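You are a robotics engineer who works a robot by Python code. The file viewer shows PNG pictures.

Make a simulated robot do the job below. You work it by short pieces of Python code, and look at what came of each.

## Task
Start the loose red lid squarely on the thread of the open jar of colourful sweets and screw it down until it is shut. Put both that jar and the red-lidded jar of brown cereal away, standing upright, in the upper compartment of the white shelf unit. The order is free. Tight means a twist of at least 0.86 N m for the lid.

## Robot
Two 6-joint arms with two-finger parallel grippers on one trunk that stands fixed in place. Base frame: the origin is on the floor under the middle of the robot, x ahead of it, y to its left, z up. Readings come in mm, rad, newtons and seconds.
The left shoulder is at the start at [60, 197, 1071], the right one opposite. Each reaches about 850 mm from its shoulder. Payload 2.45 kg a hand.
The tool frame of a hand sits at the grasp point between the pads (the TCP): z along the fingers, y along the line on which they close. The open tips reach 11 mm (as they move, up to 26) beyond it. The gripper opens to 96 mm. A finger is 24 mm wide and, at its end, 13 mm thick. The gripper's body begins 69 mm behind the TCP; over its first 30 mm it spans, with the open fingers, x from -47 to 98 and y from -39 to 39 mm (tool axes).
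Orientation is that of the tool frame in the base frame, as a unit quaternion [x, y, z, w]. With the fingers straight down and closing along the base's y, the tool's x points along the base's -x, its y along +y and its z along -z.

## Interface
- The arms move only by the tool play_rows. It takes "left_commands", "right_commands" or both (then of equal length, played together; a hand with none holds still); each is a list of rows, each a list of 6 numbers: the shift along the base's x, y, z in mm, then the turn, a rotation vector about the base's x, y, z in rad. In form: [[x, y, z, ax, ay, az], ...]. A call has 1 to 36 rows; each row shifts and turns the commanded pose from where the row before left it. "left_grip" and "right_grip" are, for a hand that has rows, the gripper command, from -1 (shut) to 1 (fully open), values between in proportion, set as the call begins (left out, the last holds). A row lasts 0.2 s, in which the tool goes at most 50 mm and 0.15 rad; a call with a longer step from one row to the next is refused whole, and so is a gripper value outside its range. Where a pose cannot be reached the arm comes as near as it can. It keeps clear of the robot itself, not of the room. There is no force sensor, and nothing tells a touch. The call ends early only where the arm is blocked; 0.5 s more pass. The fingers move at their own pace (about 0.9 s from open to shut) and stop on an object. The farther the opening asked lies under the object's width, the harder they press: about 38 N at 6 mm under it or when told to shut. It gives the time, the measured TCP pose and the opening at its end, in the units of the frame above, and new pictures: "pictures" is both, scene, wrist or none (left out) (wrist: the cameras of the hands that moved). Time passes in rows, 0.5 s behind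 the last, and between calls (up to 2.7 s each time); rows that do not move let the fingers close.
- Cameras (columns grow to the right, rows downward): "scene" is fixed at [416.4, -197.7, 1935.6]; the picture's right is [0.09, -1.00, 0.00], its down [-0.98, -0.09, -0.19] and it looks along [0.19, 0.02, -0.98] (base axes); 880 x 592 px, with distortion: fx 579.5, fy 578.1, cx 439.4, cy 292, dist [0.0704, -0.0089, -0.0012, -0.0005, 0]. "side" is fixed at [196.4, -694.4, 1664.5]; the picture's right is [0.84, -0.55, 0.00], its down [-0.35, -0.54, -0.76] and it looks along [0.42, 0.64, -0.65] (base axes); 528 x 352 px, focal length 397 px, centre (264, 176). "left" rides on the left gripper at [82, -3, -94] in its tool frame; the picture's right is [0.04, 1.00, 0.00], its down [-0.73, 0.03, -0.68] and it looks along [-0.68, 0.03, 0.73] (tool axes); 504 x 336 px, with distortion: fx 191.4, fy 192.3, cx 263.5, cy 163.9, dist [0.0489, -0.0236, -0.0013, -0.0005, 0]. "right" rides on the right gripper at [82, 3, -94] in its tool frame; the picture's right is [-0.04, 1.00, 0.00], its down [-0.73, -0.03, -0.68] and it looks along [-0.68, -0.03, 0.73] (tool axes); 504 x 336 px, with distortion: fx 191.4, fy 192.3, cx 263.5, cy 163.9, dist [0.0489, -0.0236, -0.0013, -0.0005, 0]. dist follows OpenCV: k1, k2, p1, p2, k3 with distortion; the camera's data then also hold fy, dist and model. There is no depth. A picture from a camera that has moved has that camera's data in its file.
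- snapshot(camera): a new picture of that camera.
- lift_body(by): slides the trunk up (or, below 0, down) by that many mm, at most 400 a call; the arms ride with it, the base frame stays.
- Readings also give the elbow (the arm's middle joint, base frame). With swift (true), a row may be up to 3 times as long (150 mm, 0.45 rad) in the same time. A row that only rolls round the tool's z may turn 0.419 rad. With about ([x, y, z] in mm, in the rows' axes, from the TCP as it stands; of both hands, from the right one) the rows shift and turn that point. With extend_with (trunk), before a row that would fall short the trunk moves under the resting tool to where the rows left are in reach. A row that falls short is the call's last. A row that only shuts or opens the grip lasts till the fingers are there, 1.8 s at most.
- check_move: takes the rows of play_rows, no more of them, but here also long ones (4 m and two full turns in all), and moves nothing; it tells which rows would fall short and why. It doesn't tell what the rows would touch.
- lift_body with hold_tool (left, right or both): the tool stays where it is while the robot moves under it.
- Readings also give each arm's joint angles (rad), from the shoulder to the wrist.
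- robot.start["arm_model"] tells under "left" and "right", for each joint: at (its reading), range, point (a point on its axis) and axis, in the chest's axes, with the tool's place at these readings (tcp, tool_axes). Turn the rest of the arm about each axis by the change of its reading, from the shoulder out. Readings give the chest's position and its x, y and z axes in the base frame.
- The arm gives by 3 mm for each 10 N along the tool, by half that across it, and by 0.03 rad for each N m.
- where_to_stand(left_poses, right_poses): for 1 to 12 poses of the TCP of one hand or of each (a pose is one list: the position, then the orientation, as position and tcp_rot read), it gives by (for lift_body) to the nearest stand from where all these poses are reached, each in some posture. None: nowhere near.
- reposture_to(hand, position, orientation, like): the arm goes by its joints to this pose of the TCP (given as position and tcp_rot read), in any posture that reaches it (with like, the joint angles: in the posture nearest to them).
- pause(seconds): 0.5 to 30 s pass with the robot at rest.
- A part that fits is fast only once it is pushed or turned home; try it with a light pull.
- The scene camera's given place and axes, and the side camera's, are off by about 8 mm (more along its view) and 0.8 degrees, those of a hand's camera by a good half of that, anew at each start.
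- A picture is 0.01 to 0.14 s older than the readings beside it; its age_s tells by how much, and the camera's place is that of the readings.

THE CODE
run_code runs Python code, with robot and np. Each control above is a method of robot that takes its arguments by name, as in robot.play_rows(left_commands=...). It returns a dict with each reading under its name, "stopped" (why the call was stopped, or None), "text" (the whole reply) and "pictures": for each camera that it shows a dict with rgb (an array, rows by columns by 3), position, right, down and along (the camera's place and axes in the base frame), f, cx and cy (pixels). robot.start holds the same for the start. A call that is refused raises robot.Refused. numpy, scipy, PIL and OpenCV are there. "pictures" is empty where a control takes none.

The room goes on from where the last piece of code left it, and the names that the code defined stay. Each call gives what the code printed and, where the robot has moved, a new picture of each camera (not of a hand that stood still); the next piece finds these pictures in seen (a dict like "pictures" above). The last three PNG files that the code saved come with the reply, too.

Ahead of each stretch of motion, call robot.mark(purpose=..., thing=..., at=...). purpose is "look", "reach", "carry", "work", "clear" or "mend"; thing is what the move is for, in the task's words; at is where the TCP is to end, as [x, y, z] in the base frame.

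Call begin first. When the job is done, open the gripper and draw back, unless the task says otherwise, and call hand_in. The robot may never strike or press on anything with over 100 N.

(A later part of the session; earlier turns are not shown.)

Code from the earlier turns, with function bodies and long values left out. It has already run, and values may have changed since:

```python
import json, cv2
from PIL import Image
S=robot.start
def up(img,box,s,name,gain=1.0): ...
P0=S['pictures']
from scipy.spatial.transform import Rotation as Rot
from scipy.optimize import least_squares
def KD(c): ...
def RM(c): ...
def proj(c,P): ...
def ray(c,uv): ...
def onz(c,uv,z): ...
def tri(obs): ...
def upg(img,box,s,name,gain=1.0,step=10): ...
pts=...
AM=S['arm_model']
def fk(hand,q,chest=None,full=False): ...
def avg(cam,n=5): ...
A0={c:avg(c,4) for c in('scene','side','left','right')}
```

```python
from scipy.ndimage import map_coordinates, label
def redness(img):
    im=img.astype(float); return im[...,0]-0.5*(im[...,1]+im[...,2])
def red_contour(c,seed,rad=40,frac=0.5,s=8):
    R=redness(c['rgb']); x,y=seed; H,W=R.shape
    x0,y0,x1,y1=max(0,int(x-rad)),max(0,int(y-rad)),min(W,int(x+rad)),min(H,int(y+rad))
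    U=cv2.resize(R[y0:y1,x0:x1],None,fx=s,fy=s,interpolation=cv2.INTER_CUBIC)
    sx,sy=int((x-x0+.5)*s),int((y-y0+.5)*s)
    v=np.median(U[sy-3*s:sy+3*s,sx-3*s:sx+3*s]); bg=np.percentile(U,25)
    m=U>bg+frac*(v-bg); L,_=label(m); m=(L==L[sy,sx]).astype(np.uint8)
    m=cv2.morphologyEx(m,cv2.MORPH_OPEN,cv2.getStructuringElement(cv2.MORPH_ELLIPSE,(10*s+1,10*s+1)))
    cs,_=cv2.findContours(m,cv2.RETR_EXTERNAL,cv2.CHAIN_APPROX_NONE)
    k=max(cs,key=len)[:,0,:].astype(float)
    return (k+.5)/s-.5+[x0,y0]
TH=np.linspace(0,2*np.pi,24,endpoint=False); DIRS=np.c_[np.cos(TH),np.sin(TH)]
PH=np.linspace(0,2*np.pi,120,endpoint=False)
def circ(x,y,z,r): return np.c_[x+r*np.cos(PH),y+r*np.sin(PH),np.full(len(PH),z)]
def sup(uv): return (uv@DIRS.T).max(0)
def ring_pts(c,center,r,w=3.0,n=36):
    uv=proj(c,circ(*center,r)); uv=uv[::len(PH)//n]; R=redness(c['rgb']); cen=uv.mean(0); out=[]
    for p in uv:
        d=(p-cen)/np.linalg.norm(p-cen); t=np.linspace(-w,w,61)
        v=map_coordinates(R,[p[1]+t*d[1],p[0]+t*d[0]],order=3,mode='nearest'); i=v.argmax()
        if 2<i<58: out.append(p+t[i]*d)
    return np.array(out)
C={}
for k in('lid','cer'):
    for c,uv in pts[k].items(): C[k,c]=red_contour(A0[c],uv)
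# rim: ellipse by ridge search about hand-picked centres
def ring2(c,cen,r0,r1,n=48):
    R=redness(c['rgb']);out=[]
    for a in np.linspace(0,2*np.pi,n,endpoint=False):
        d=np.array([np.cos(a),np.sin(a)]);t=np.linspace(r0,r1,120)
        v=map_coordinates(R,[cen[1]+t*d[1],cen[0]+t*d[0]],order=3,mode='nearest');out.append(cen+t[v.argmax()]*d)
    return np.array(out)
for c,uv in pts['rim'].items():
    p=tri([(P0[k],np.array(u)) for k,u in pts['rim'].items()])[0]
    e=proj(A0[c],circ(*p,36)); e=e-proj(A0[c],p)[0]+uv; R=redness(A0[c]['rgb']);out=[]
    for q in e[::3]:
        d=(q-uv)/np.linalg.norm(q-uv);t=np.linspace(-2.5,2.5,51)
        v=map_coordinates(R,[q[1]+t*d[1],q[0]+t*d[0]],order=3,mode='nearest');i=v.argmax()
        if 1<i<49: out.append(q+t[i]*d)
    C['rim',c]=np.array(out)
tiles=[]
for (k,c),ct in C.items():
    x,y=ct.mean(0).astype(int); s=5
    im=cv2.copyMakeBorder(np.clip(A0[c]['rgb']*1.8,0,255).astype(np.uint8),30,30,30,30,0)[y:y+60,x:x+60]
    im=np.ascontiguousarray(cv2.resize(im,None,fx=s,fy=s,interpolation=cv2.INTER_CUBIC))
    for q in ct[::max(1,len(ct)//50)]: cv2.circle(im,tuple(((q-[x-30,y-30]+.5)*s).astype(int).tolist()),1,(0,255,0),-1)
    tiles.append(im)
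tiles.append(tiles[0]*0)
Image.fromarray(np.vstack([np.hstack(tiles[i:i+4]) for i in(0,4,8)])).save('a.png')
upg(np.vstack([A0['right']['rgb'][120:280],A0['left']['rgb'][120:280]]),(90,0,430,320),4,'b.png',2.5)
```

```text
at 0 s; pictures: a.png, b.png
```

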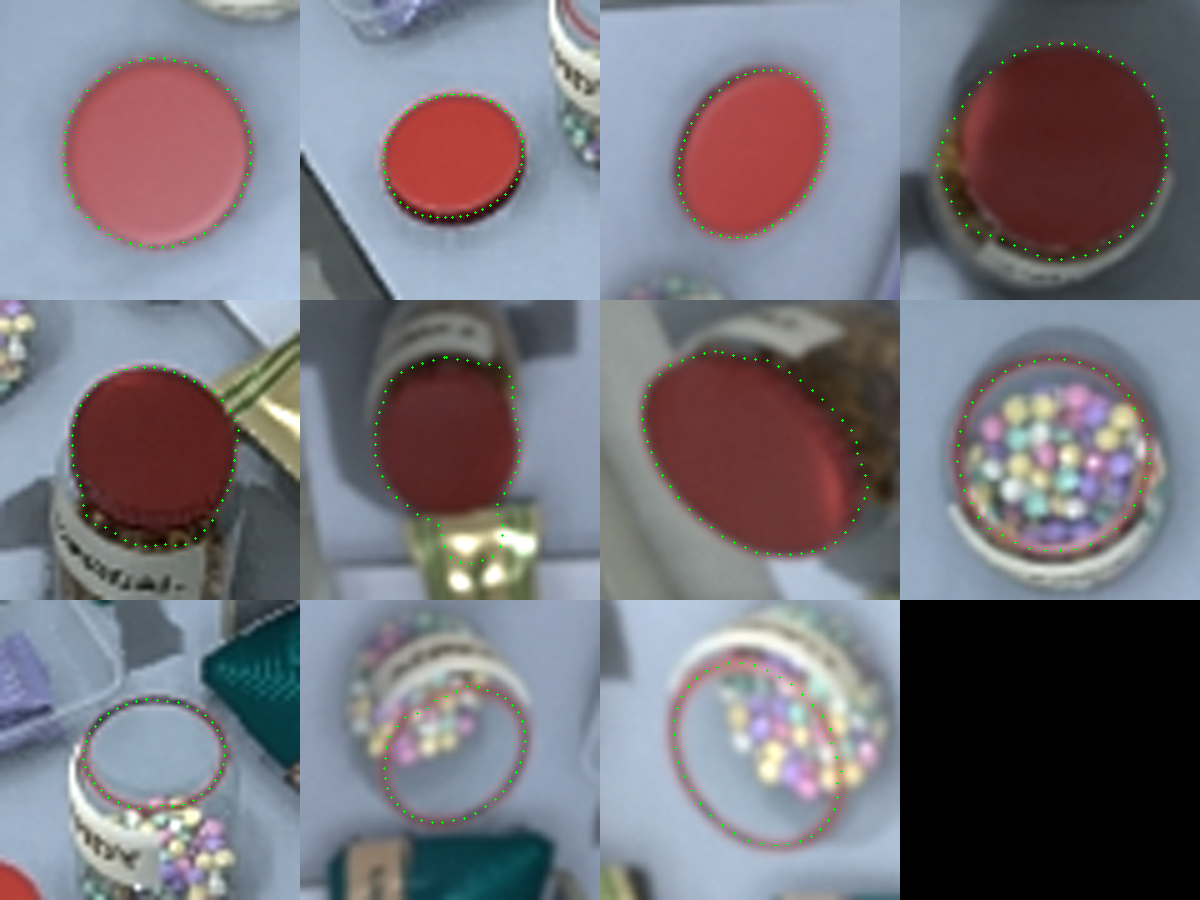

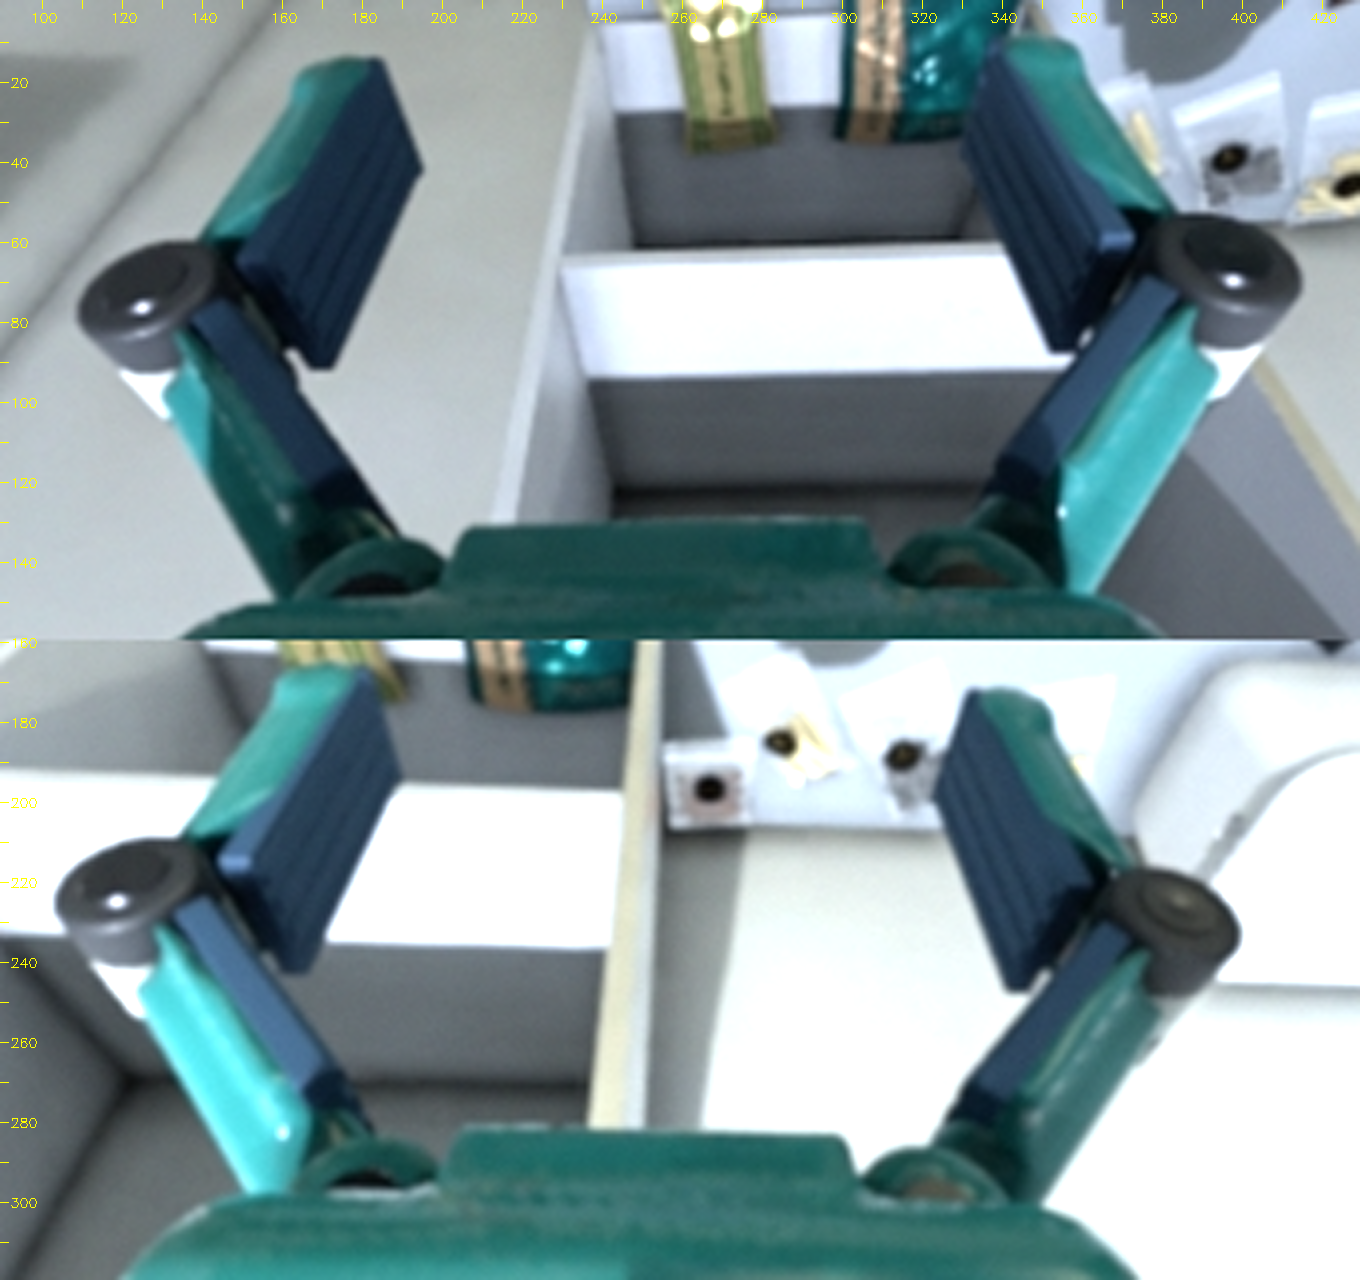

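```python
def toolRT(r,h):
    return Rot.from_quat(r[h+'_tcp_rot']).as_matrix(),np.array(r[h+'_position'],float)
def corr(c,d):
    # d: 3 shifts (camera axes, mm), 3 turns (camera axes, rad)
    M=RM(c); o=dict(c); o['position']=np.array(c['position'])+M.T@d[:3]
    N=Rot.from_rotvec(d[3:6]).as_matrix().T@M
    o['right'],o['down'],o['along']=N; return o
pad={'right':[(185,134.5),(195.25,161.5),(172.25,211.5),(156.5,186),(337,130),(329.75,157),(352.5,207.5),(365,181.5)],
     'left':[(181.5,127.5),(190.25,154),(166,202.75),(151.25,176.5),(331.5,132.5),(323,158.75),(341.5,207.25),(355,181.5)]}
def padpts(w,zt,zb,g=48.): return np.array([[w,-g,zt],[-w,-g,zt],[-w,-g,zb],[w,-g,zb],[w,g,zt],[-w,g,zt],[-w,g,zb],[w,g,zb]])
cams=['scene','side','left','right']
def ringres(c,ct,x,y,z,r):
    q=onz(c,ct,z); dist=np.linalg.norm(q[:,:2]-[x,y],axis=1)-r
    return dist*c['f']/np.linalg.norm(np.array([x,y,z])-c['position'])
class Par:
    def __init__(s): s.ix={};s.x=[]
    def add(s,k,v):
        v=np.atleast_1d(np.array(v,float)); s.ix[k]=slice(len(s.x),len(s.x)+len(v)); s.x+=list(v)
    def get(s,x): return {k:x[i] for k,i in s.ix.items()}
pa=Par()
for c in cams: pa.add(c,np.zeros(6))
free=['cer','midL','midR','topR','topL','botR','banL','banR']
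for k in free: pa.add(k,tri([(P0[c],np.array(uv)) for c,uv in pts[k].items()])[0])
pa.add('lid',[464,-107,742,38]);pa.add('rim',[560,-136,842,36]);pa.add('pad',[11,11,-28]);pa.add('kn',[60,-30]);pa.add('wz',221.6)
def res0(v):
    cc={c:corr(A0[c],v[c]) for c in cams}; r=[]
    for c in cams:
        sp,sa=((5,5,8),.010) if c in('scene','side') else ((3,3,3),.006)
        r+=list(v[c][:3]/sp)+list(v[c][3:]/sa)
    for k in free:
        for c,uv in pts[k].items(): r+=list((proj(cc[c],v[k])[0]-uv)/.8)
    for k in('lid','rim'):
        for c in pts[k]:
            ct=C[k,c]; ct=ct[::max(1,len(ct)//30)]; r+=list(ringres(cc[c],ct,*v[k])/1.0)
    for h in('left','right'):
        R,t=toolRT(S,h); r+=list(((proj(cc[h],padpts(*v['pad'])@R.T+t)-pad[h])/.7).ravel())
    r+=[(v['pad'][1][()]-11)/1.,(v['pad'][0]-11.5)/1.,(v['wz'][0]-222.5)/2]
    for h,c,tp,uv in(('left','scene',[0,0,-v['wz'][0]],(208.5,265.5)),('right','scene',[0,0,-v['wz'][0]],(573.5,409)),('right','side',[0,0,-v['wz'][0]],(224.5,50.5)),
        ('left','scene',[0,-v['kn'][0],v['kn'][1]],(328,304)),('right','scene',[0,v['kn'][0],v['kn'][1]],(477,399.5)),('right','side',[0,-v['kn'][0],v['kn'][1]],(256,197.5))):
        R,t=toolRT(S,h); r+=list((proj(cc[c],R@tp+t)[0]-uv)/1.3)
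    r+=[(v['midL'][2]-v['midR'][2])/1,(v['topL'][2]-v['topR'][2])/1]+list((v['topR'][:2]-v['botR'][:2])/2)+[(v['topL'][1]-v['midL'][1])/2]
    return np.array(r)
sol=least_squares(lambda x:res0(pa.get(x)),pa.x,loss='soft_l1',f_scale=1.5,x_scale='jac')
V=pa.get(sol.x); sd=pa.get(np.sqrt(np.diag(np.linalg.inv(sol.jac.T@sol.jac))))
for k in V: print(k,V[k],'+-',sd[k])
print(sol.cost,len(sol.fun),np.sort(np.abs(sol.fun))[-10:])
CAL={c:V[c].copy() for c in cams}
```

```text
scene [-3.502  2.174  4.907 -0.015 -0.01   0.006] +- [1.591 1.722 2.532 0.003 0.002 0.003]
side [1.421 2.97  6.342 0.003 0.005 0.019] +- [2.508 3.256 3.831 0.004 0.003 0.004]
left [ 5.805  4.254  1.623 -0.001  0.002 -0.003] +- [0.55  0.812 0.814 0.004 0.004 0.003]
right [ 1.191  1.019  5.051  0.009  0.001 -0.003] +- [0.495 0.796 0.819 0.004 0.004 0.003]
cer [ 554.358 -300.674  855.286] +- [1.99  1.664 4.023]
midL [ 693.539  -13.444 1025.391] +- [2.161 1.519 2.964]
midR [ 695.787 -386.835 1025.692] +- [2.2   2.013 2.928]
topR [ 696.387 -399.651 1317.81 ] +- [2.023 1.65  2.671]
topL [ 696.494  -12.862 1317.158] +- [1.924 1.504 2.838]
botR [ 695.828 -399.44   725.354] +- [2.573 2.096 6.595]
banL [ 642.304 -243.641  752.404] +- [3.088 2.004 7.006]
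banR [ 650.315 -337.526  748.266] +- [2.639 2.06  5.422]
lid [ 458.504 -100.152  736.682   38.492] +- [1.77  1.494 4.635 0.337]
rim [ 558.566 -130.624  838.528   36.448] +- [1.639 1.165 3.559 0.263]
pad [ 10.696  10.61  -31.773] +- [0.166 0.961 1.008]
kn [ 62.567 -34.467] +- [1.336 3.879]
wz [222.257] +- [1.693]
43.651904657372185 375 [1.493 1.54  1.675 1.684 1.935 1.944 2.072 2.093 2.204 2.928]
at 0 s; pictures: none, as the robot has not moved
```

```python
CC={c:corr(A0[c],CAL[c]) for c in cams}
def overlay(c,curves,cen,half,s,gain=1.8,th=1):
    u=proj(c,cen)[0]; x,y=int(u[0]),int(u[1])
    im=cv2.copyMakeBorder(np.clip(c['rgb']*float(gain),0,255).astype(np.uint8),400,400,400,400,0)[y+400-half:y+400+half,x+400-half:x+400+half]
    im=np.ascontiguousarray(cv2.resize(im,None,fx=s,fy=s,interpolation=cv2.INTER_CUBIC))
    cols=[(0,255,0),(255,255,0),(0,255,255),(255,0,255),(255,128,0),(255,255,255)]
    for i,cv_ in enumerate(curves):
        for q in proj(c,cv_): 
            if np.abs(q).max()<3000: cv2.circle(im,tuple(((q-[x-half,y-half]+.5)*s).astype(int).tolist()),th,cols[i%6],-1)
    return im
def quad(curves,cen,name,half=45,s=7,cs=None):
    cs=cs or [CC[c] for c in cams]
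    t=[overlay(c,curves,cen,half,s) for c in cs]
    if len(t)%2: t.append(t[0]*0)
    Image.fromarray(np.vstack([np.hstack(t[i:i+2]) for i in range(0,len(t),2)])).save(name)
x,y=558.6,-130.6
quad([circ(x,y,838.5,36.4)[::3],circ(x,y,810,43)[::3],circ(x,y,730,43)[::3]],[x,y,790],'a.png')
x,y=554.4,-300.7
quad([circ(x,y,855.3,38.5)[::3],circ(x,y,820,43)[::3],circ(x,y,730,43)[::3],circ(x,y,840,38.5)[::3]],[x,y,790],'b.png',half=52,s=6)
x,y=458.5,-100.2
quad([circ(x,y,737,38.5)[::3],circ(x,y,723,38.5)[::3]],[x,y,730],'c.png',half=26,s=12)
```

```text
at 0 s; pictures: a.png, b.png, c.png
```

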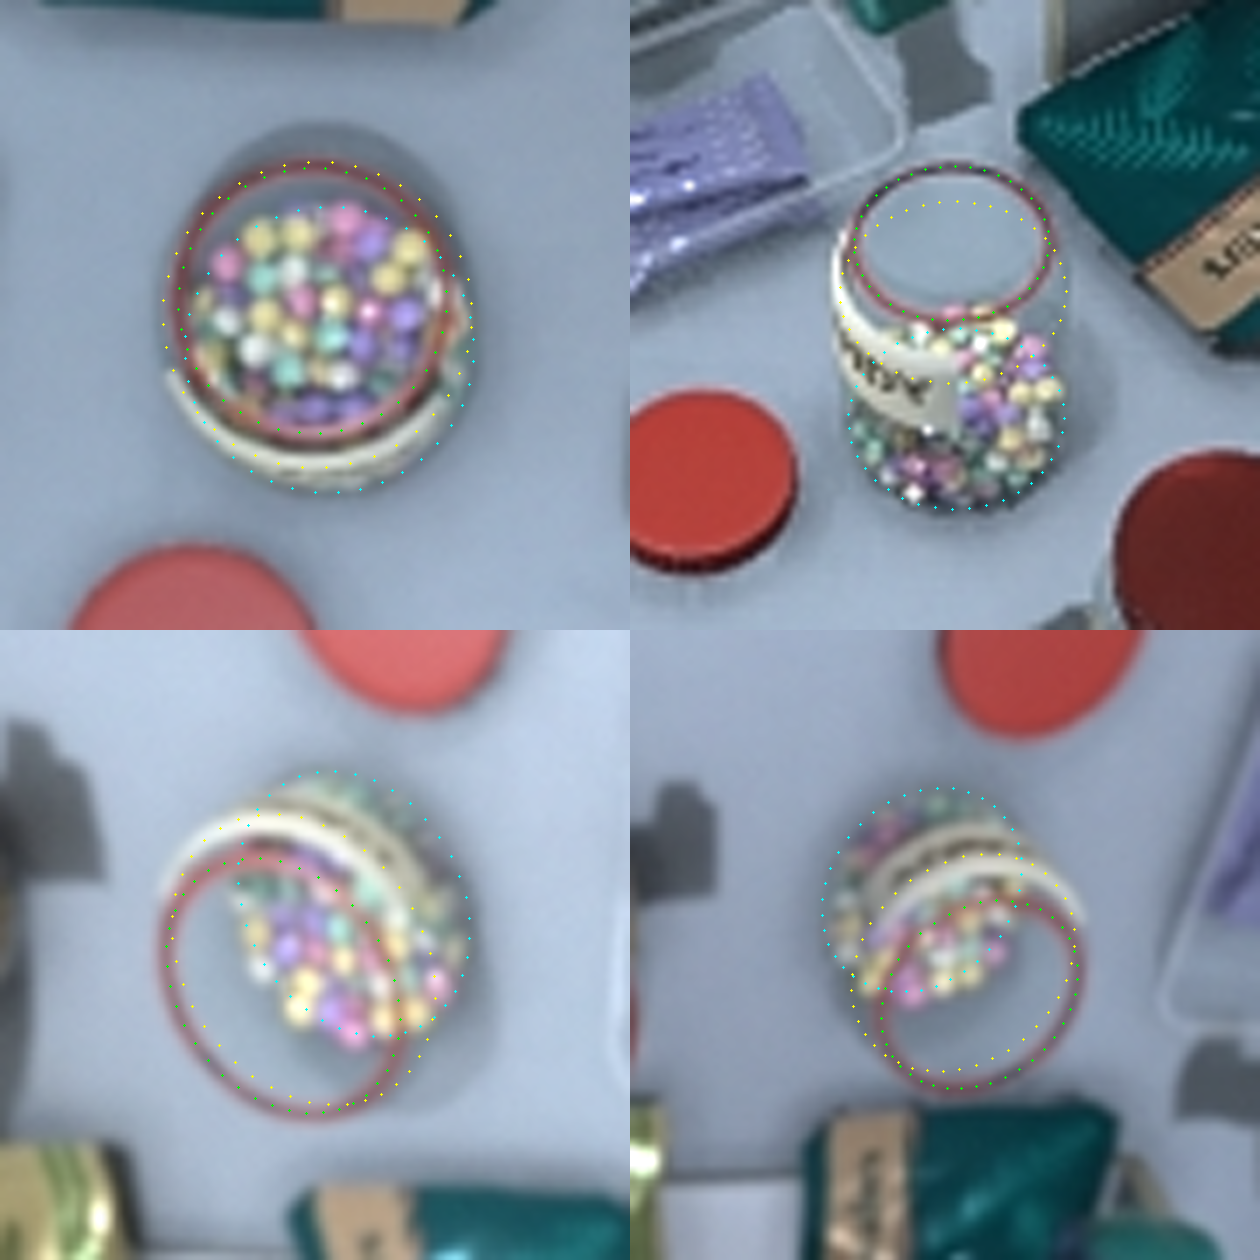

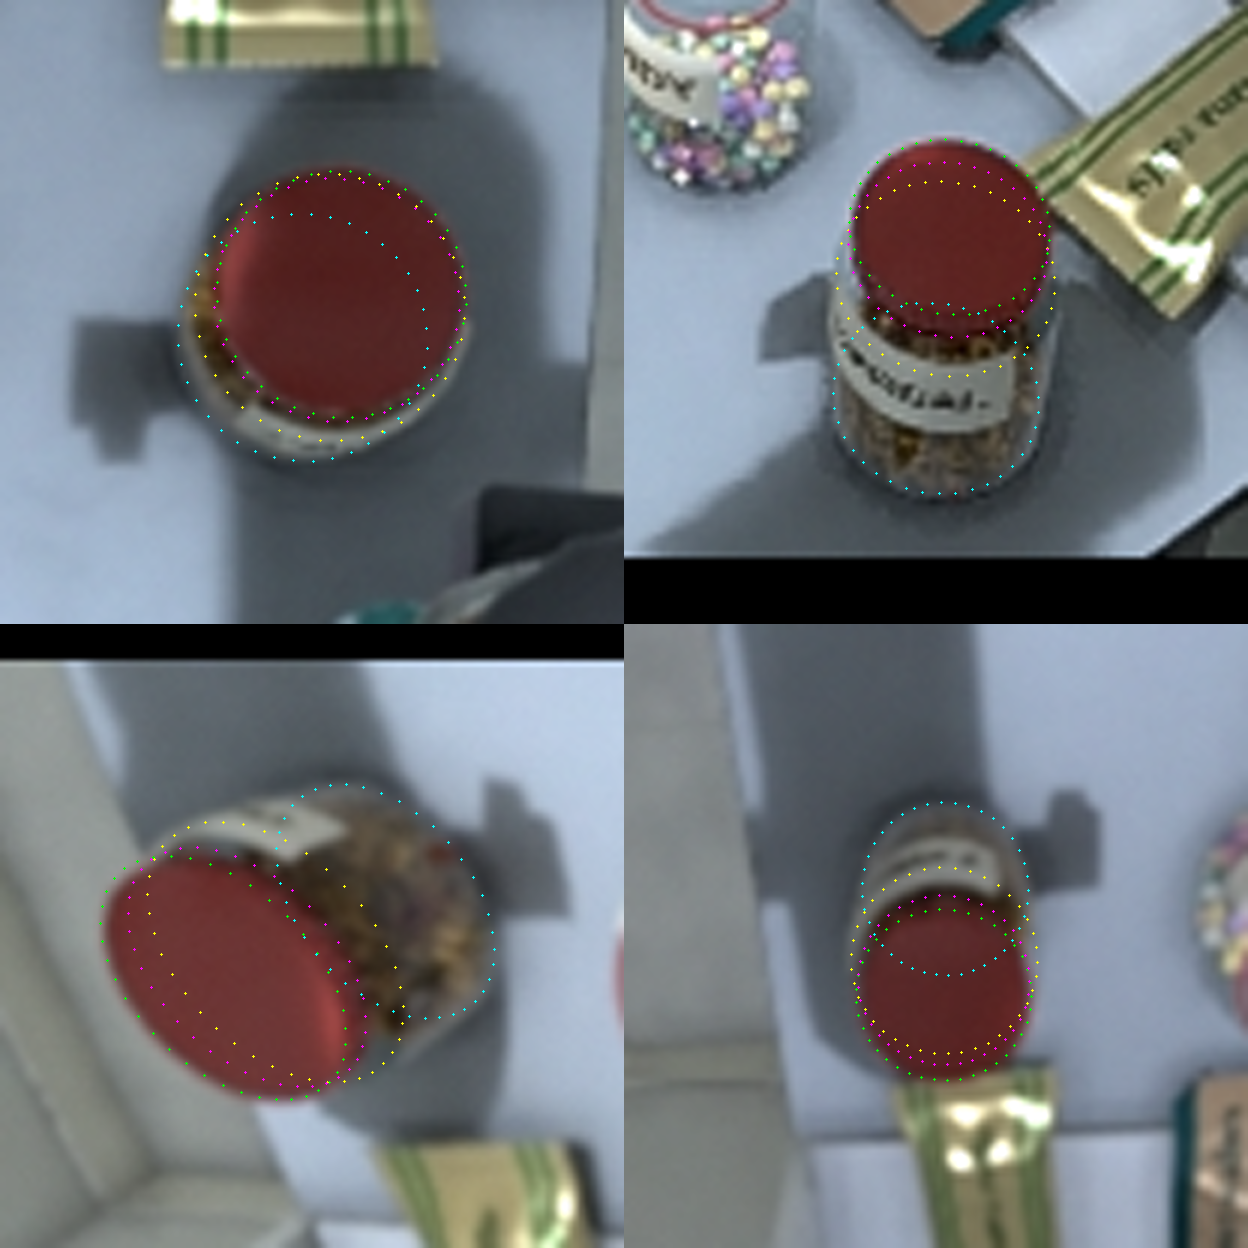

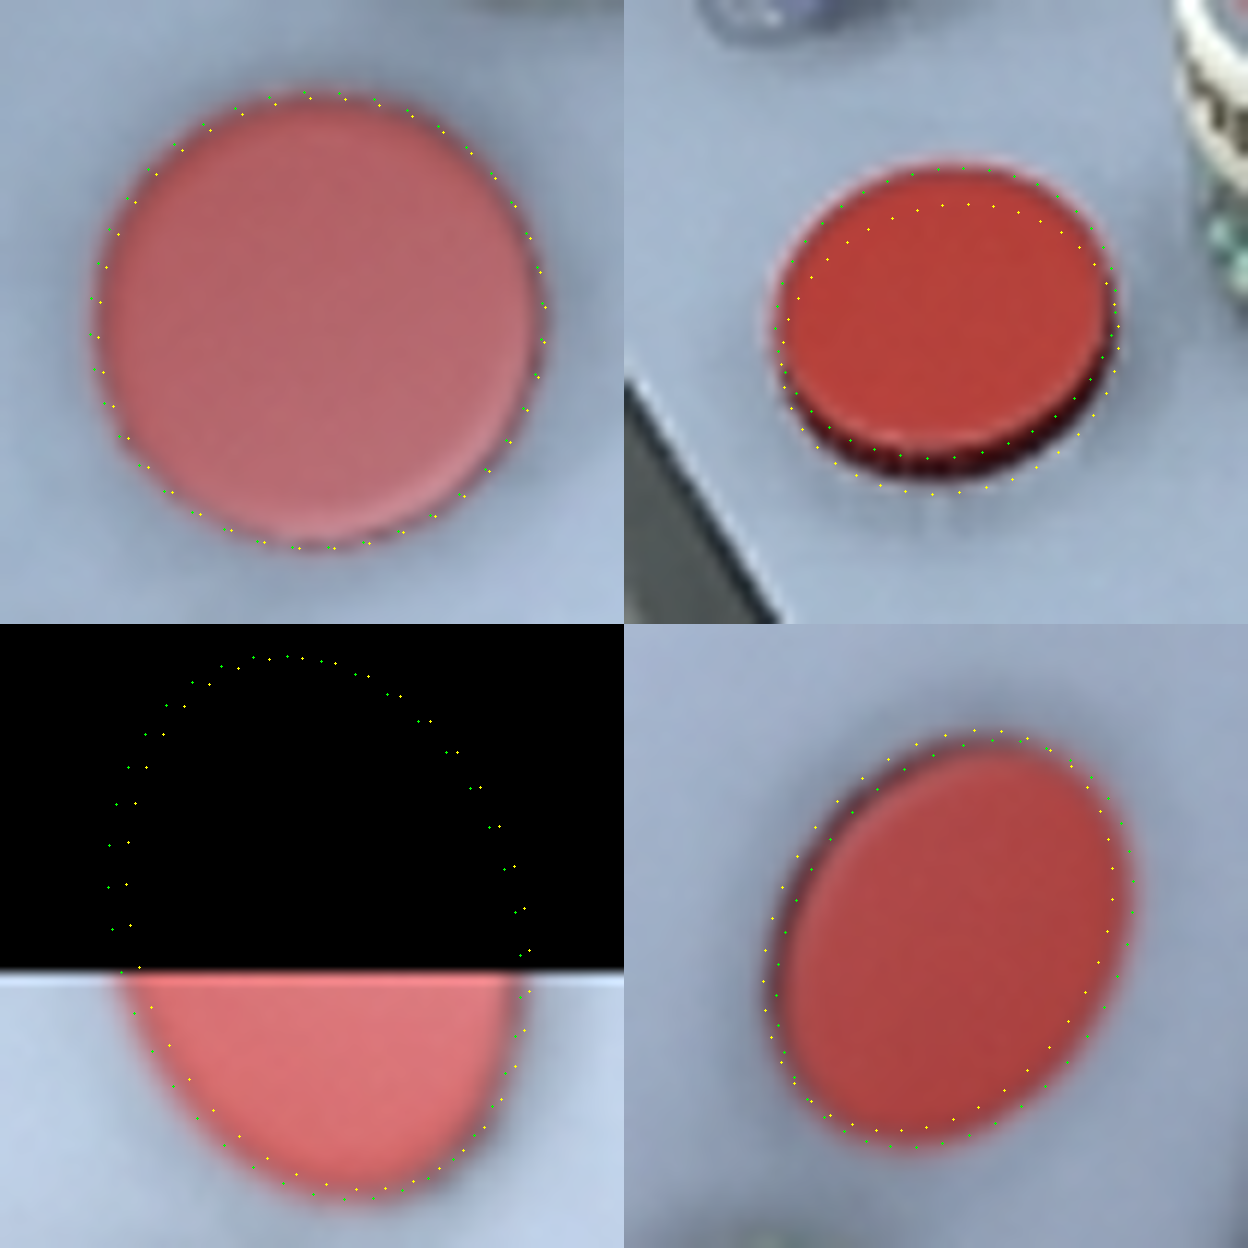

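```python
JI=[0,1,3,4,5,6]
def side_R(yaw,tilt=0.):
    y,t=np.radians(yaw),np.radians(tilt)
    z=np.array([np.cos(y)*np.cos(t),np.sin(y)*np.cos(t),-np.sin(t)]); x=np.array([np.cos(y)*np.sin(t),np.sin(y)*np.sin(t),np.cos(t)])
    return np.c_[x,np.cross(z,x),z]
def down_R(az):
    a=np.radians(az); x=np.array([np.cos(a),np.sin(a),0]);z=np.array([0,0,-1.]); return np.c_[x,np.cross(z,x),z]
def ik(h,p,R,q0,chest=None):
    def f(x):
        q=np.zeros(7);q[JI]=x; pp,RR=fk(h,q,chest); return np.r_[(pp-p)/300,Rot.from_matrix(RR@R.T).as_rotvec()]
    s=least_squares(f,np.array(q0,float)[JI],method='lm'); q=np.zeros(7);q[JI]=s.x
    return q,np.linalg.norm(s.fun)
def margin(h,q):
    rg=np.array(AM[h]['range'])[JI]; return np.minimum(q[JI]-rg[:,0],rg[:,1]-q[JI]).min()
def wrap(a): return (a+np.pi)%(2*np.pi)-np.pi
def both(h,p,R,chest=None):
    q,e=ik(h,np.array(p,float),R,[0,1.2,0,1.4,0.5,-1,2],chest); q=wrap(q); q2=q.copy(); q2[4]+=np.pi;q2[5]*=-1;q2[6]+=np.pi; q2=wrap(q2)
    return sorted([q,q2],key=lambda a:a[5]),e
for dz in(0,-100):
  ch=np.array(S['chest position'])+[0,0,dz]; print('dz',dz)
  for name,p,yaws in(('cer',[554,-301,790],(0,15,30)),('cerpre',[470,-310,810],(0,15,30)),('up',[600,-300,1110],(0,15,30)),('shelfC',[780,-290,1090],(0,15,30)),('sw',[559,-131,790],(15,30,45)),('shelfS',[780,-130,1090],(0,15,30))):
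    for yw in yaws:
        (a,b),e=both('right',p,side_R(yw),ch)
        print(name,yw,a[JI].round(2),round(margin('right',a),2),'|',b[JI].round(2),round(margin('right',b),2),round(e,4),fk('right',a,ch,True)[2][3].round())
  for name,p,az in(('lid',[458,-100,747],200),('jar',[559,-131,850],180)):
    q,e=ik('left',np.array(p,float),down_R(az),S['left_joint angles'],ch); print(name,q[JI].round(2),round(margin('left',q),2),round(e,4),fk('left',q,ch,True)[2][3].round())
```

```text
dz 0
cer 0 [ 0.62  1.29  1.97 -0.62 -1.66  2.72] 0.28 | [ 0.62  1.29  1.97  2.52  1.66 -0.42] 0.34 0.0 [ 330. -398. 1060.]
cer 15 [ 0.72  1.24  1.86 -0.97 -1.46  2.83] 0.17 | [ 0.72  1.24  1.86  2.17  1.46 -0.31] 0.54 0.0 [ 306. -428. 1067.]
cer 30 [ 0.78  1.23  1.69 -1.32 -1.34  3.05] -0.05 | [ 0.78  1.23  1.69  1.82  1.34 -0.09] 0.67 0.0 [ 293. -441. 1068.]
cerpre 0 [ 0.8   1.24  2.22 -0.83 -1.79  2.55] 0.21 | [ 0.8   1.24  2.22  2.31  1.79 -0.59] 0.21 0.0 [ 288. -445. 1061.]
cerpre 15 [ 0.9   1.16  2.12 -1.14 -1.54  2.67] 0.33 | [ 0.9   1.16  2.12  2.    1.54 -0.47] 0.45 0.0 [ 259. -469. 1079.]
cerpre 30 [ 0.94  1.12  1.96 -1.45 -1.39  2.9 ] 0.1 | [ 0.94  1.12  1.96  1.69  1.39 -0.24] 0.61 0.0 [ 247. -477. 1090.]
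up 0 [ 0.25  0.37  2.24 -0.29 -1.06  2.94] 0.06 | [ 0.25  0.37  2.24  2.85  1.06 -0.2 ] 0.01 0.0 [ 209. -337. 1339.]
up 15 [ 0.4   0.37  2.13 -0.79 -0.99 -3.04] -0.04 | [0.4  0.37 2.13 2.35 0.99 0.1 ] 0.44 0.0 [ 203. -357. 1332.]
up 30 [ 0.49  0.43  1.94 -1.25 -1.05 -2.71] 0.29 | [0.49 0.43 1.94 1.89 1.05 0.43] 0.62 0.0 [ 211. -373. 1316.]
shelfC 0 [ 0.16  0.8   1.48 -0.24 -0.72  2.98] 0.03 | [ 0.16  0.8   1.48  2.9   0.72 -0.17] -0.04 0.0 [ 322. -309. 1252.]
shelfC 15 [ 0.26  0.82  1.36 -0.85 -0.7  -2.81] 0.19 | [0.26 0.82 1.36 2.29 0.7  0.33] 0.57 0.0 [ 320. -332. 1238.]
shelfC 30 [ 0.34  0.91  1.1  -1.4  -0.83 -2.32] 0.68 | [0.34 0.91 1.1  1.75 0.83 0.82] 1.07 0.0 [ 330. -347. 1205.]
sw 15 [ 0.3   1.41  1.98 -0.55 -1.7   2.67] 0.31 | [ 0.3   1.41  1.98  2.59  1.7  -0.47] 0.27 0.0 [ 381. -297. 1054.]
sw 30 [ 0.42  1.35  1.91 -0.91 -1.47  2.74] 0.26 | [ 0.42  1.35  1.91  2.24  1.47 -0.4 ] 0.54 0.0 [ 365. -340. 1060.]
sw 45 [ 0.49  1.32  1.76 -1.26 -1.3   2.95] 0.05 | [ 0.49  1.32  1.76  1.88  1.3  -0.19] 0.7 0.0 [ 354. -361. 1064.]
shelfS 0 [-0.14  0.9   1.5   0.19 -0.84  2.66] 0.34 | [-0.14  0.9   1.5  -2.95  0.84 -0.48] -0.09 0.0 [ 342. -223. 1254.]
shelfS 15 [-0.03  0.87  1.48 -0.33 -0.72  3.04] -0.03 | [-0.03  0.87  1.48  2.81  0.72 -0.11] 0.05 0.0 [ 338. -254. 1252.]
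shelfS 30 [ 0.06  0.9   1.34 -0.94 -0.71 -2.75] 0.25 | [0.06 0.9  1.34 2.2  0.71 0.39] 0.66 0.0 [ 343. -277. 1236.]
lid [-0.55  1.3   1.48 -0.53  0.62  1.37] 0.76 0.0 [ 343.   53. 1183.]
jar [-0.55  1.38  0.82 -0.33  1.15  0.72] 0.68 0.0 [ 346.   41. 1158.]
dz -100
cer 0 [ 0.53  1.    2.22 -0.53 -1.63  2.76] 0.25 | [ 0.53  1.    2.22  2.61  1.63 -0.39] 0.25 0.0 [ 319. -392. 1062.]
cer 15 [ 0.65  0.95  2.11 -0.9  -1.43  2.87] 0.13 | [ 0.65  0.95  2.11  2.24  1.43 -0.27] 0.46 0.0 [ 293. -421. 1067.]
cer 30 [ 0.72  0.94  1.93 -1.27 -1.31  3.09] -0.09 | [ 0.72  0.94  1.93  1.87  1.31 -0.05] 0.63 0.0 [ 280. -436. 1064.]
cerpre 0 [ 0.71  0.93  2.48 -0.73 -1.78  2.61] 0.09 | [ 0.71  0.93  2.48  2.42  1.78 -0.53] 0.09 0.0 [ 280. -433. 1068.]
cerpre 15 [ 0.83  0.85  2.36 -1.07 -1.52  2.74] 0.21 | [ 0.83  0.85  2.36  2.07  1.52 -0.4 ] 0.21 0.0 [ 246. -455. 1083.]
cerpre 30 [ 0.88  0.82  2.18 -1.4  -1.37  2.97] 0.03 | [ 0.88  0.82  2.18  1.74  1.37 -0.17] 0.38 0.0 [ 231. -462. 1090.]
up 0 [ 0.15  0.15  2.14 -0.23 -0.73  2.96] 0.04 | [ 0.15  0.15  2.14  2.91  0.73 -0.18] -0.05 0.0 [ 143. -322. 1274.]
up 15 [ 0.3   0.17  2.04 -0.88 -0.74 -2.8 ] 0.2 | [0.3  0.17 2.04 2.26 0.74 0.34] 0.53 0.0 [ 146. -335. 1267.]
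up 30 [ 0.41  0.25  1.85 -1.37 -0.92 -2.41] 0.59 | [0.41 0.25 1.85 1.77 0.92 0.73] 0.71 0.0 [ 166. -350. 1253.]
shelfC 0 [ 0.09  0.65  1.4  -0.2  -0.49  2.96] 0.04 | [ 0.09  0.65  1.4   2.95  0.49 -0.18] -0.08 0.0 [ 291. -302. 1194.]
shelfC 15 [ 0.2   0.68  1.28 -1.02 -0.52 -2.56] 0.44 | [0.2  0.68 1.28 2.12 0.52 0.58] 0.74 0.0 [ 294. -323. 1179.]
shelfC 30 [ 0.28  0.79  1.   -1.58 -0.76 -2.02] 0.97 | [0.28 0.79 1.   1.56 0.76 1.12] 0.97 0.0 [ 313. -337. 1144.]
sw 15 [ 0.19  1.13  2.24 -0.43 -1.68  2.71] 0.29 | [ 0.19  1.13  2.24  2.71  1.68 -0.43] 0.15 0.0 [ 372. -291. 1057.]
sw 30 [ 0.33  1.06  2.15 -0.81 -1.45  2.78] 0.22 | [ 0.33  1.06  2.15  2.33  1.45 -0.36] 0.41 0.0 [ 354. -336. 1061.]
sw 45 [ 0.41  1.04  2.   -1.19 -1.28  2.99] 0.01 | [ 0.41  1.04  2.    1.96  1.28 -0.15] 0.57 0.0 [ 341. -359. 1062.]
shelfS 0 [-0.21  0.75  1.42  0.35 -0.63  2.5 ] 0.5 | [-0.21  0.75  1.42 -2.79  0.63 -0.64] 0.07 0.0 [ 309. -225. 1197.]
shelfS 15 [-0.1   0.72  1.41 -0.32 -0.49  3.07] -0.07 | [-0.1   0.72  1.41  2.82  0.49 -0.07] 0.04 0.0 [ 306. -253. 1194.]
shelfS 30 [-0.    0.76  1.26 -1.13 -0.55 -2.48] 0.52 | [-0.    0.76  1.26  2.02  0.55  0.66] 0.85 0.0 [ 316. -273. 1177.]
lid [-0.61  1.08  1.54 -0.41  0.77  1.29] 0.97 0.0 [ 316.   72. 1151.]
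jar [-0.6   1.27  0.72 -0.29  1.36  0.69] 0.64 0.0 [ 332.   44. 1097.]
at 0 s; pictures: none, as the robot has not moved
```

```python
from scipy.interpolate import CubicSpline, PchipInterpolator
from scipy.spatial.transform import Slerp
CMD={h:(toolRT(S,h)[1],toolRT(S,h)[0]) for h in('left','right')}
LAST=S
def resample(Ps,Rs,vmax=45,wmax=.135,n=None,ease=2.5):
    # dense path -> evenly timed rows with soft start and end
    Ps=np.array(Ps);Rr=Rot.from_matrix(np.array(Rs))
    dp=np.linalg.norm(np.diff(Ps,axis=0),axis=1)/vmax; dw=(Rr[1:]*Rr[:-1].inv()).magnitude()/wmax
    s=np.r_[0,np.cumsum(np.maximum(np.maximum(dp,dw),1e-9))]; L=s[-1]
    def prof(n):
        i=np.arange(n)+.5; return np.minimum(1,np.minimum(i,n-i)/ease) if ease else np.ones(n)
    if n is None:
        n=1
        while prof(n).sum()<L: n+=1
    w=prof(n); u=np.clip(np.cumsum(w)/w.sum()*L,0,L)
    return np.c_[[np.interp(u,s,Ps[:,i]) for i in range(3)]].T, Slerp(s,Rr)(u).as_matrix()
def dense(h,way,blend=25,N=60):
    # way: list of (p,R); straight legs with rounded corners
    W=[CMD[h]]+[(np.array(p,float),R) for p,R in way]; Ps=[];Rs=[]
    for (p0,R0),(p1,R1) in zip(W[:-1],W[1:]):
        w=Rot.from_matrix(R1@R0.T).as_rotvec(); n=max(3,int(max(np.linalg.norm(p1-p0),np.linalg.norm(w)*300)))
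        for t in np.arange(n)/n: Ps.append(p0+t*(p1-p0));Rs.append(Rot.from_rotvec(w*t).as_matrix()@R0)
    Ps.append(W[-1][0]);Rs.append(W[-1][1]);Ps=np.array(Ps);Q=Ps.copy()
    for i in range(len(Ps)):
        k=min(blend,i,len(Ps)-1-i); Q[i]=Ps[i-k:i+k+1].mean(0)
    return Q,Rs
def torows(h,Ps,Rs):
    p,R=CMD[h];rows=[]
    for p1,R1 in zip(Ps,Rs):
        rows.append([float(a) for a in np.r_[p1-p,Rot.from_matrix(R1@R.T).as_rotvec()]]);p,R=p1,R1
    return rows
def plan(h,way,blend=25,**k): return torows(h,*resample(*dense(h,way,blend),**k))
def apply(h,rows):
    p,R=CMD[h];out=[]
    for r in rows: p=p+r[:3];R=Rot.from_rotvec(r[3:]).as_matrix()@R;out.append((p,R))
    return out
def show(r):
    for h in('left','right'):
        if h+'_position' not in r: continue
        R,t=toolRT(r,h); print(h,t,'err',(t-CMD[h][0]).round(1),Rot.from_matrix(R@CMD[h][1].T).as_rotvec().round(4),'gap',r[h+'_finger_gap'],'q',r.get(h+'_joint angles'))
    print('t',r['time_s'],'stopped',r['stopped'],'chest',r.get('chest position'))
def play(left=None,right=None,quiet=False,**k):
    global LAST
    a={}
    if left is not None and right is not None:
        n=max(len(left),len(right)); left=left+[[0.]*6]*(n-len(left)); right=right+[[0.]*6]*(n-len(right))
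    if left is not None: a['left_commands']=left
    if right is not None: a['right_commands']=right
    r=robot.play_rows(**a,**k)
    for h,rows in(('left',left),('right',right)):
        if rows is not None: CMD[h]=apply(h,rows)[-1]
    LAST={**LAST,**r}
    if not quiet: show(r)
    if r['stopped']: print('STOPPED',r['text'])
    return r
def handpts(gap=96):
    g=gap/2;P=[]
    for s in(-1,1):
        for x in(-13,13):
            P+=[[x,s*g,11+(96-gap)*.35],[x,s*(g+13),11],[x,s*(g+23),-34],[x,s*g,-30]]
        for z in(-69,-100,-150): P+=[[-47,s*30,z],[35,s*39,z],[0,s*42,z]]
        for x,z in((98,-69),(110,-100),(90,-118)): P+=[[x,s*18,z]]
        P+=[[0,s*40,-222],[s*40,0,-222]]
    return np.array(P,float)
def trace(h,rows,every=2,gap=96):
    q=np.array(LAST[h+'_joint angles']);ch=LAST['chest position']
    for i,(p,R) in enumerate(apply(h,rows)):
        q1,e=ik(h,p,R,q,ch);dq=np.abs(q1-q).max();q=q1;H=handpts(gap)@R.T+p
        if i%every==0 or i==len(rows)-1: print(i,p.round(),'z',R[:,2].round(2),q[JI].round(2),'m%.2f dq%.2f e%.3f'%(margin(h,q),dq,e),'box',H.min(0).round(),H.max(0).round())
CER=np.array([554.4,-300.7]); Rc=side_R(15)
pre=np.r_[CER,800]-95*Rc[:,2]
q0=np.array(S['right_joint angles']); q1=both('right',pre,Rc)[0][1]
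T=np.linspace(0,1,200); F=[fk('right',q0+(q1-q0)*t) for t in T]
print(np.array([f[0] for f in F[::20]]).round())
p0=CMD['right'][0]
ctrl=np.array([p0,[420,-300,1080],[400,-342,830],pre])
Ps=[(1-t)**3*ctrl[0]+3*t*(1-t)**2*ctrl[1]+3*t*t*(1-t)*ctrl[2]+t**3*ctrl[3] for t in T]
Rs=[f[1] for f in F];Rs[0]=CMD['right'][1];Rs[-1]=Rc
rows=torows('right',*resample(Ps,Rs,wmax=.145));print(len(rows))
trace('right',rows)
print(robot.check_move(right_commands=rows)['text'])
```

```text
[[ 412. -292. 1254.]
 [ 418. -258. 1191.]
 [ 417. -228. 1141.]
 [ 418. -203. 1103.]
 [ 426. -187. 1074.]
 [ 441. -182. 1049.]
 [ 462. -192. 1021.]
 [ 483. -216.  984.]
 [ 494. -251.  933.]
 [ 489. -291.  869.]]
26
0 [ 413. -292. 1245.] z [-0.02  0.02 -1.  ] [-0.12  0.14  1.27 -0.33  1.77  0.06] m0.23 dq0.02 e0.000 box [ 305. -364. 1232.] [ 463. -222. 1468.]
2 [ 414. -295. 1204.] z [-0.17  0.19 -0.97] [ 0.03  0.23  1.28 -0.17  1.8  -0.06] m0.21 dq0.10 e0.000 box [ 322. -376. 1179.] [ 491. -231. 1426.]
4 [ 415. -299. 1151.] z [-0.32  0.4  -0.86] [ 0.2   0.35  1.3   0.02  1.83 -0.16] m0.17 dq0.09 e0.000 box [ 341. -425. 1112.] [ 523. -238. 1358.]
6 [ 415. -304. 1098.] z [-0.39  0.61 -0.69] [ 0.36  0.48  1.32  0.19  1.86 -0.23] m0.15 dq0.08 e0.000 box [ 351. -471. 1049.] [ 539. -248. 1274.]
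8 [ 415. -310. 1047.] z [-0.39  0.79 -0.48] [ 0.5   0.63  1.33  0.34  1.88 -0.28] m0.13 dq0.08 e0.000 box [ 352. -509.  992.] [ 536. -263. 1182.]
10 [ 416. -315. 1000.] z [-0.3   0.92 -0.25] [ 0.63  0.78  1.34  0.5   1.88 -0.29] m0.12 dq0.08 e0.000 box [ 348. -534.  942.] [ 515. -280. 1103.]
12 [ 418. -320.  955.] z [-0.14  0.99 -0.05] [ 0.74  0.91  1.36  0.65  1.87 -0.29] m0.14 dq0.08 e0.000 box [ 337. -544.  895.] [ 493. -300. 1046.]
14 [ 421. -324.  915.] z [0.07 0.99 0.11] [ 0.84  1.03  1.4   0.81  1.83 -0.27] m0.17 dq0.08 e0.000 box [ 325. -549.  844.] [ 478. -305.  996.]
16 [ 425. -327.  880.] z [0.31 0.93 0.22] [ 0.93  1.12  1.48  0.98  1.77 -0.27] m0.24 dq0.09 e0.000 box [ 315. -548.  793.] [ 482. -294.  957.]
18 [ 432. -329.  850.] z [0.54 0.8  0.26] [ 0.99  1.17  1.59  1.16  1.69 -0.29] m0.32 dq0.10 e0.000 box [ 284. -531.  758.] [ 486. -283.  928.]
20 [ 440. -329.  827.] z [0.74 0.63 0.23] [ 1.03  1.2   1.74  1.38  1.6  -0.33] m0.40 dq0.11 e0.000 box [ 253. -501.  739.] [ 488. -274.  912.]
22 [ 451. -328.  809.] z [0.89 0.44 0.13] [ 1.02  1.2   1.91  1.65  1.54 -0.4 ] m0.47 dq0.14 e0.000 box [ 236. -461.  740.] [ 489. -268.  907.]
24 [ 461. -326.  801.] z [0.96 0.28 0.02] [ 0.97  1.18  2.06  1.91  1.52 -0.44] m0.48 dq0.10 e0.000 box [ 237. -426.  751.] [ 489. -264.  909.]
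25 [ 463. -325.  800.] z [0.97 0.26 0.  ] [ 0.96  1.18  2.07  1.95  1.52 -0.44] m0.49 dq0.04 e0.000 box [ 238. -421.  753.] [ 489. -264.  910.]
every row is in reach
at 0 s; pictures: scene, side
```

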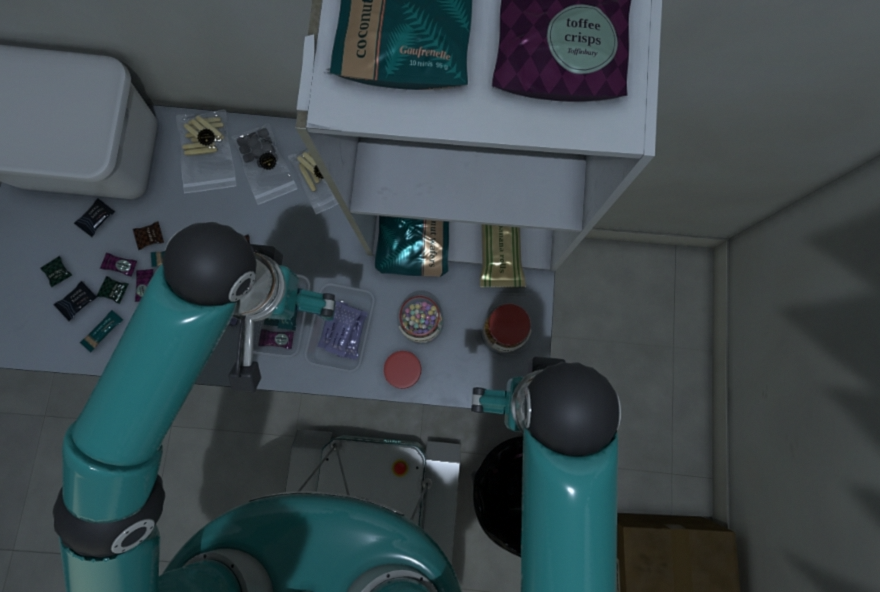

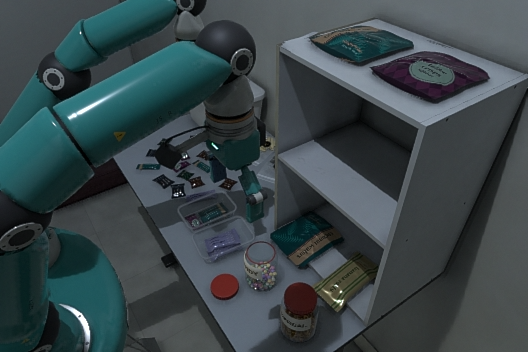

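```python
pre=np.r_[CER,810]-95*Rc[:,2]
ctrl=np.array([p0,[420,-300,1080],[425,-335,860],pre])
Ps=[(1-t)**3*ctrl[0]+3*t*(1-t)**2*ctrl[1]+3*t*t*(1-t)*ctrl[2]+t**3*ctrl[3] for t in T]
w=Rot.from_matrix(Rc@CMD['right'][1].T).as_rotvec();print(w,np.linalg.norm(w))
Rs=[Rot.from_rotvec(w*t).as_matrix()@CMD['right'][1] for t in T]
rows=torows('right',*resample(Ps,Rs,wmax=.145));print(len(rows))
trace('right',rows)
print(robot.check_move(right_commands=rows)['text'])
```

```text
[ 2.082  0.274 -2.082] 2.956737656854967
23
0 [ 413. -292. 1245.] z [-0.    0.02 -1.  ] [-0.12  0.13  1.29 -0.33  1.75  0.08] m0.25 dq0.03 e0.000 box [ 303. -364. 1233.] [ 461. -222. 1468.]
2 [ 415. -295. 1204.] z [-0.01  0.18 -0.98] [ 0.02  0.11  1.41 -0.17  1.62  0.15] m0.39 dq0.10 e0.000 box [ 304. -374. 1182.] [ 467. -230. 1430.]
4 [ 417. -299. 1152.] z [ 0.02  0.37 -0.93] [0.21 0.11 1.57 0.04 1.44 0.17] m0.57 dq0.10 e0.000 box [ 306. -416. 1119.] [ 470. -238. 1372.]
6 [ 419. -304. 1099.] z [ 0.09  0.54 -0.84] [0.39 0.14 1.72 0.25 1.28 0.12] m0.72 dq0.11 e0.000 box [ 308. -451. 1057.] [ 468. -250. 1305.]
8 [ 422. -309. 1047.] z [ 0.2   0.67 -0.72] [0.56 0.22 1.85 0.49 1.16 0.02] m0.72 dq0.12 e0.000 box [ 312. -482.  998.] [ 474. -267. 1230.]
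10 [ 425. -314.  997.] z [ 0.32  0.75 -0.58] [ 0.7   0.33  1.94  0.73  1.09 -0.11] m0.62 dq0.12 e0.000 box [ 316. -506.  945.] [ 482. -287. 1151.]
12 [ 430. -319.  950.] z [ 0.46  0.77 -0.43] [ 0.82  0.48  2.    0.98  1.08 -0.25] m0.56 dq0.12 e0.000 box [ 296. -515.  899.] [ 487. -295. 1076.]
14 [ 435. -323.  907.] z [ 0.61  0.74 -0.29] [ 0.9   0.65  2.04  1.21  1.12 -0.37] m0.53 dq0.11 e0.000 box [ 270. -509.  860.] [ 490. -284. 1032.]
16 [ 441. -326.  870.] z [ 0.74  0.65 -0.17] [ 0.96  0.81  2.05  1.43  1.2  -0.44] m0.51 dq0.11 e0.000 box [ 250. -494.  827.] [ 491. -275.  992.]
18 [ 449. -327.  839.] z [ 0.86  0.51 -0.08] [ 0.99  0.97  2.07  1.64  1.31 -0.48] m0.50 dq0.10 e0.000 box [ 238. -473.  791.] [ 490. -268.  957.]
20 [ 458. -326.  817.] z [ 0.94  0.34 -0.01] [ 0.97  1.1   2.09  1.86  1.46 -0.46] m0.47 dq0.11 e0.000 box [ 236. -438.  768.] [ 489. -264.  929.]
22 [ 463. -325.  810.] z [0.97 0.26 0.  ] [ 0.95  1.15  2.1   1.95  1.52 -0.44] m0.46 dq0.02 e0.000 box [ 238. -421.  763.] [ 489. -264.  920.]
every row is in reach
at 0 s; pictures: scene, side
```

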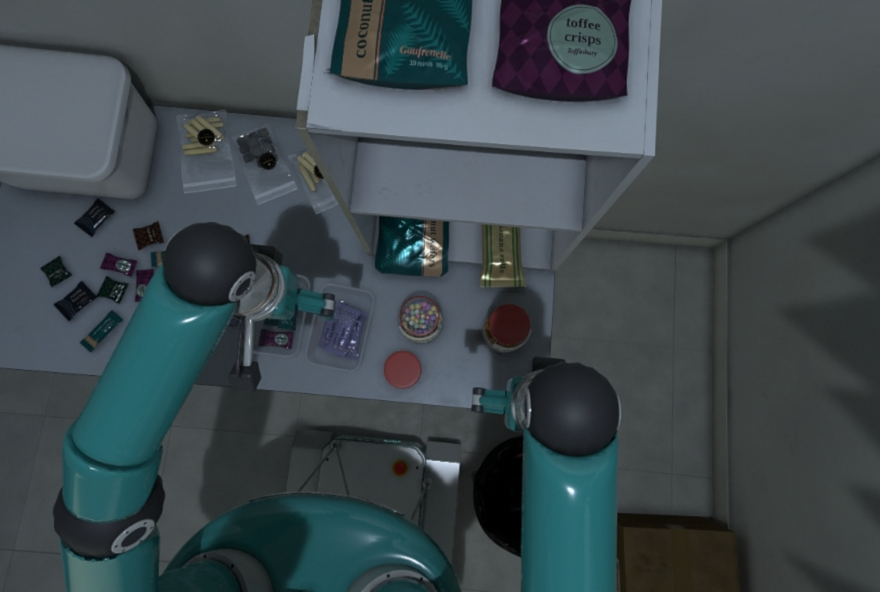

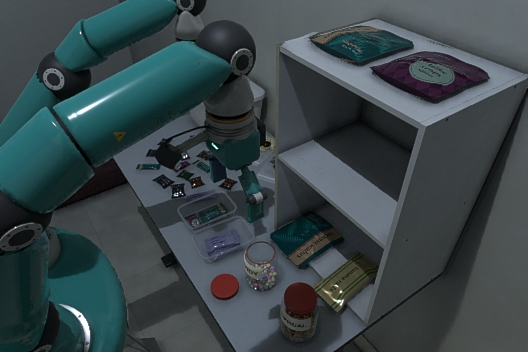

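```python
robot.mark(purpose='reach',thing='red-lidded jar of brown cereal',at=[554,-301,800])
r=play(right=rows,right_grip=1)
print(r['text'])
A1={c:avg(c,4) for c in('scene','side','right')}; S1=dict(LAST)
upg(A1['right']['rgb'],(0,0,504,336),2.5 if False else 3,'a.png',2.0,20)
```

```text
left [ 505.5   13.2 1229.3] err [ 0.  -0.2 -0.2] [-0.     0.002 -0.   ] gap 96.1 q [-0.599, 0.803, 0.0, 0.581, -0.309, 1.944, 0.511]
right [ 462.5 -324.7  812.3] err [-0.1  0.6  2.3] [-0.003 -0.002  0.002] gap 96.4 q [0.949, 1.134, 0.0, 2.117, 1.951, 1.524, -0.443]
t 5.8 stopped None chest [0.6, -0.7, 1070.1]
time_s: 5.8
left_position: [505.5, 13.2, 1229.3]
left_tcp_rot: [0.0, 1.0, -0.001, -0.001]
left_finger_gap: 96.1
left_joint angles: [-0.599, 0.803, 0.0, 0.581, -0.309, 1.944, 0.511]
left_elbow: [277.9, 128.3, 1319.2]
right_position: [462.5, -324.7, 812.3]
right_tcp_rot: [0.7, 0.094, 0.701, -0.092]
right_finger_gap: 96.4
right_joint angles: [0.949, 1.134, 0.0, 2.117, 1.951, 1.524, -0.443]
right_elbow: [245.9, -477.0, 1083.2]
right joints allow a turn about the tool's z of: [3.316, -2.443]
trunk travel left (down, up): [-546.0, 44.0]
chest position: [0.6, -0.7, 1070.1]
chest axes: [[1.0, -0.0001, -0.0007], [0.0001, 1.0, 0.0], [0.0007, 0.0, 1.0]]
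at 6 s; pictures: scene, right, side, a.png
```

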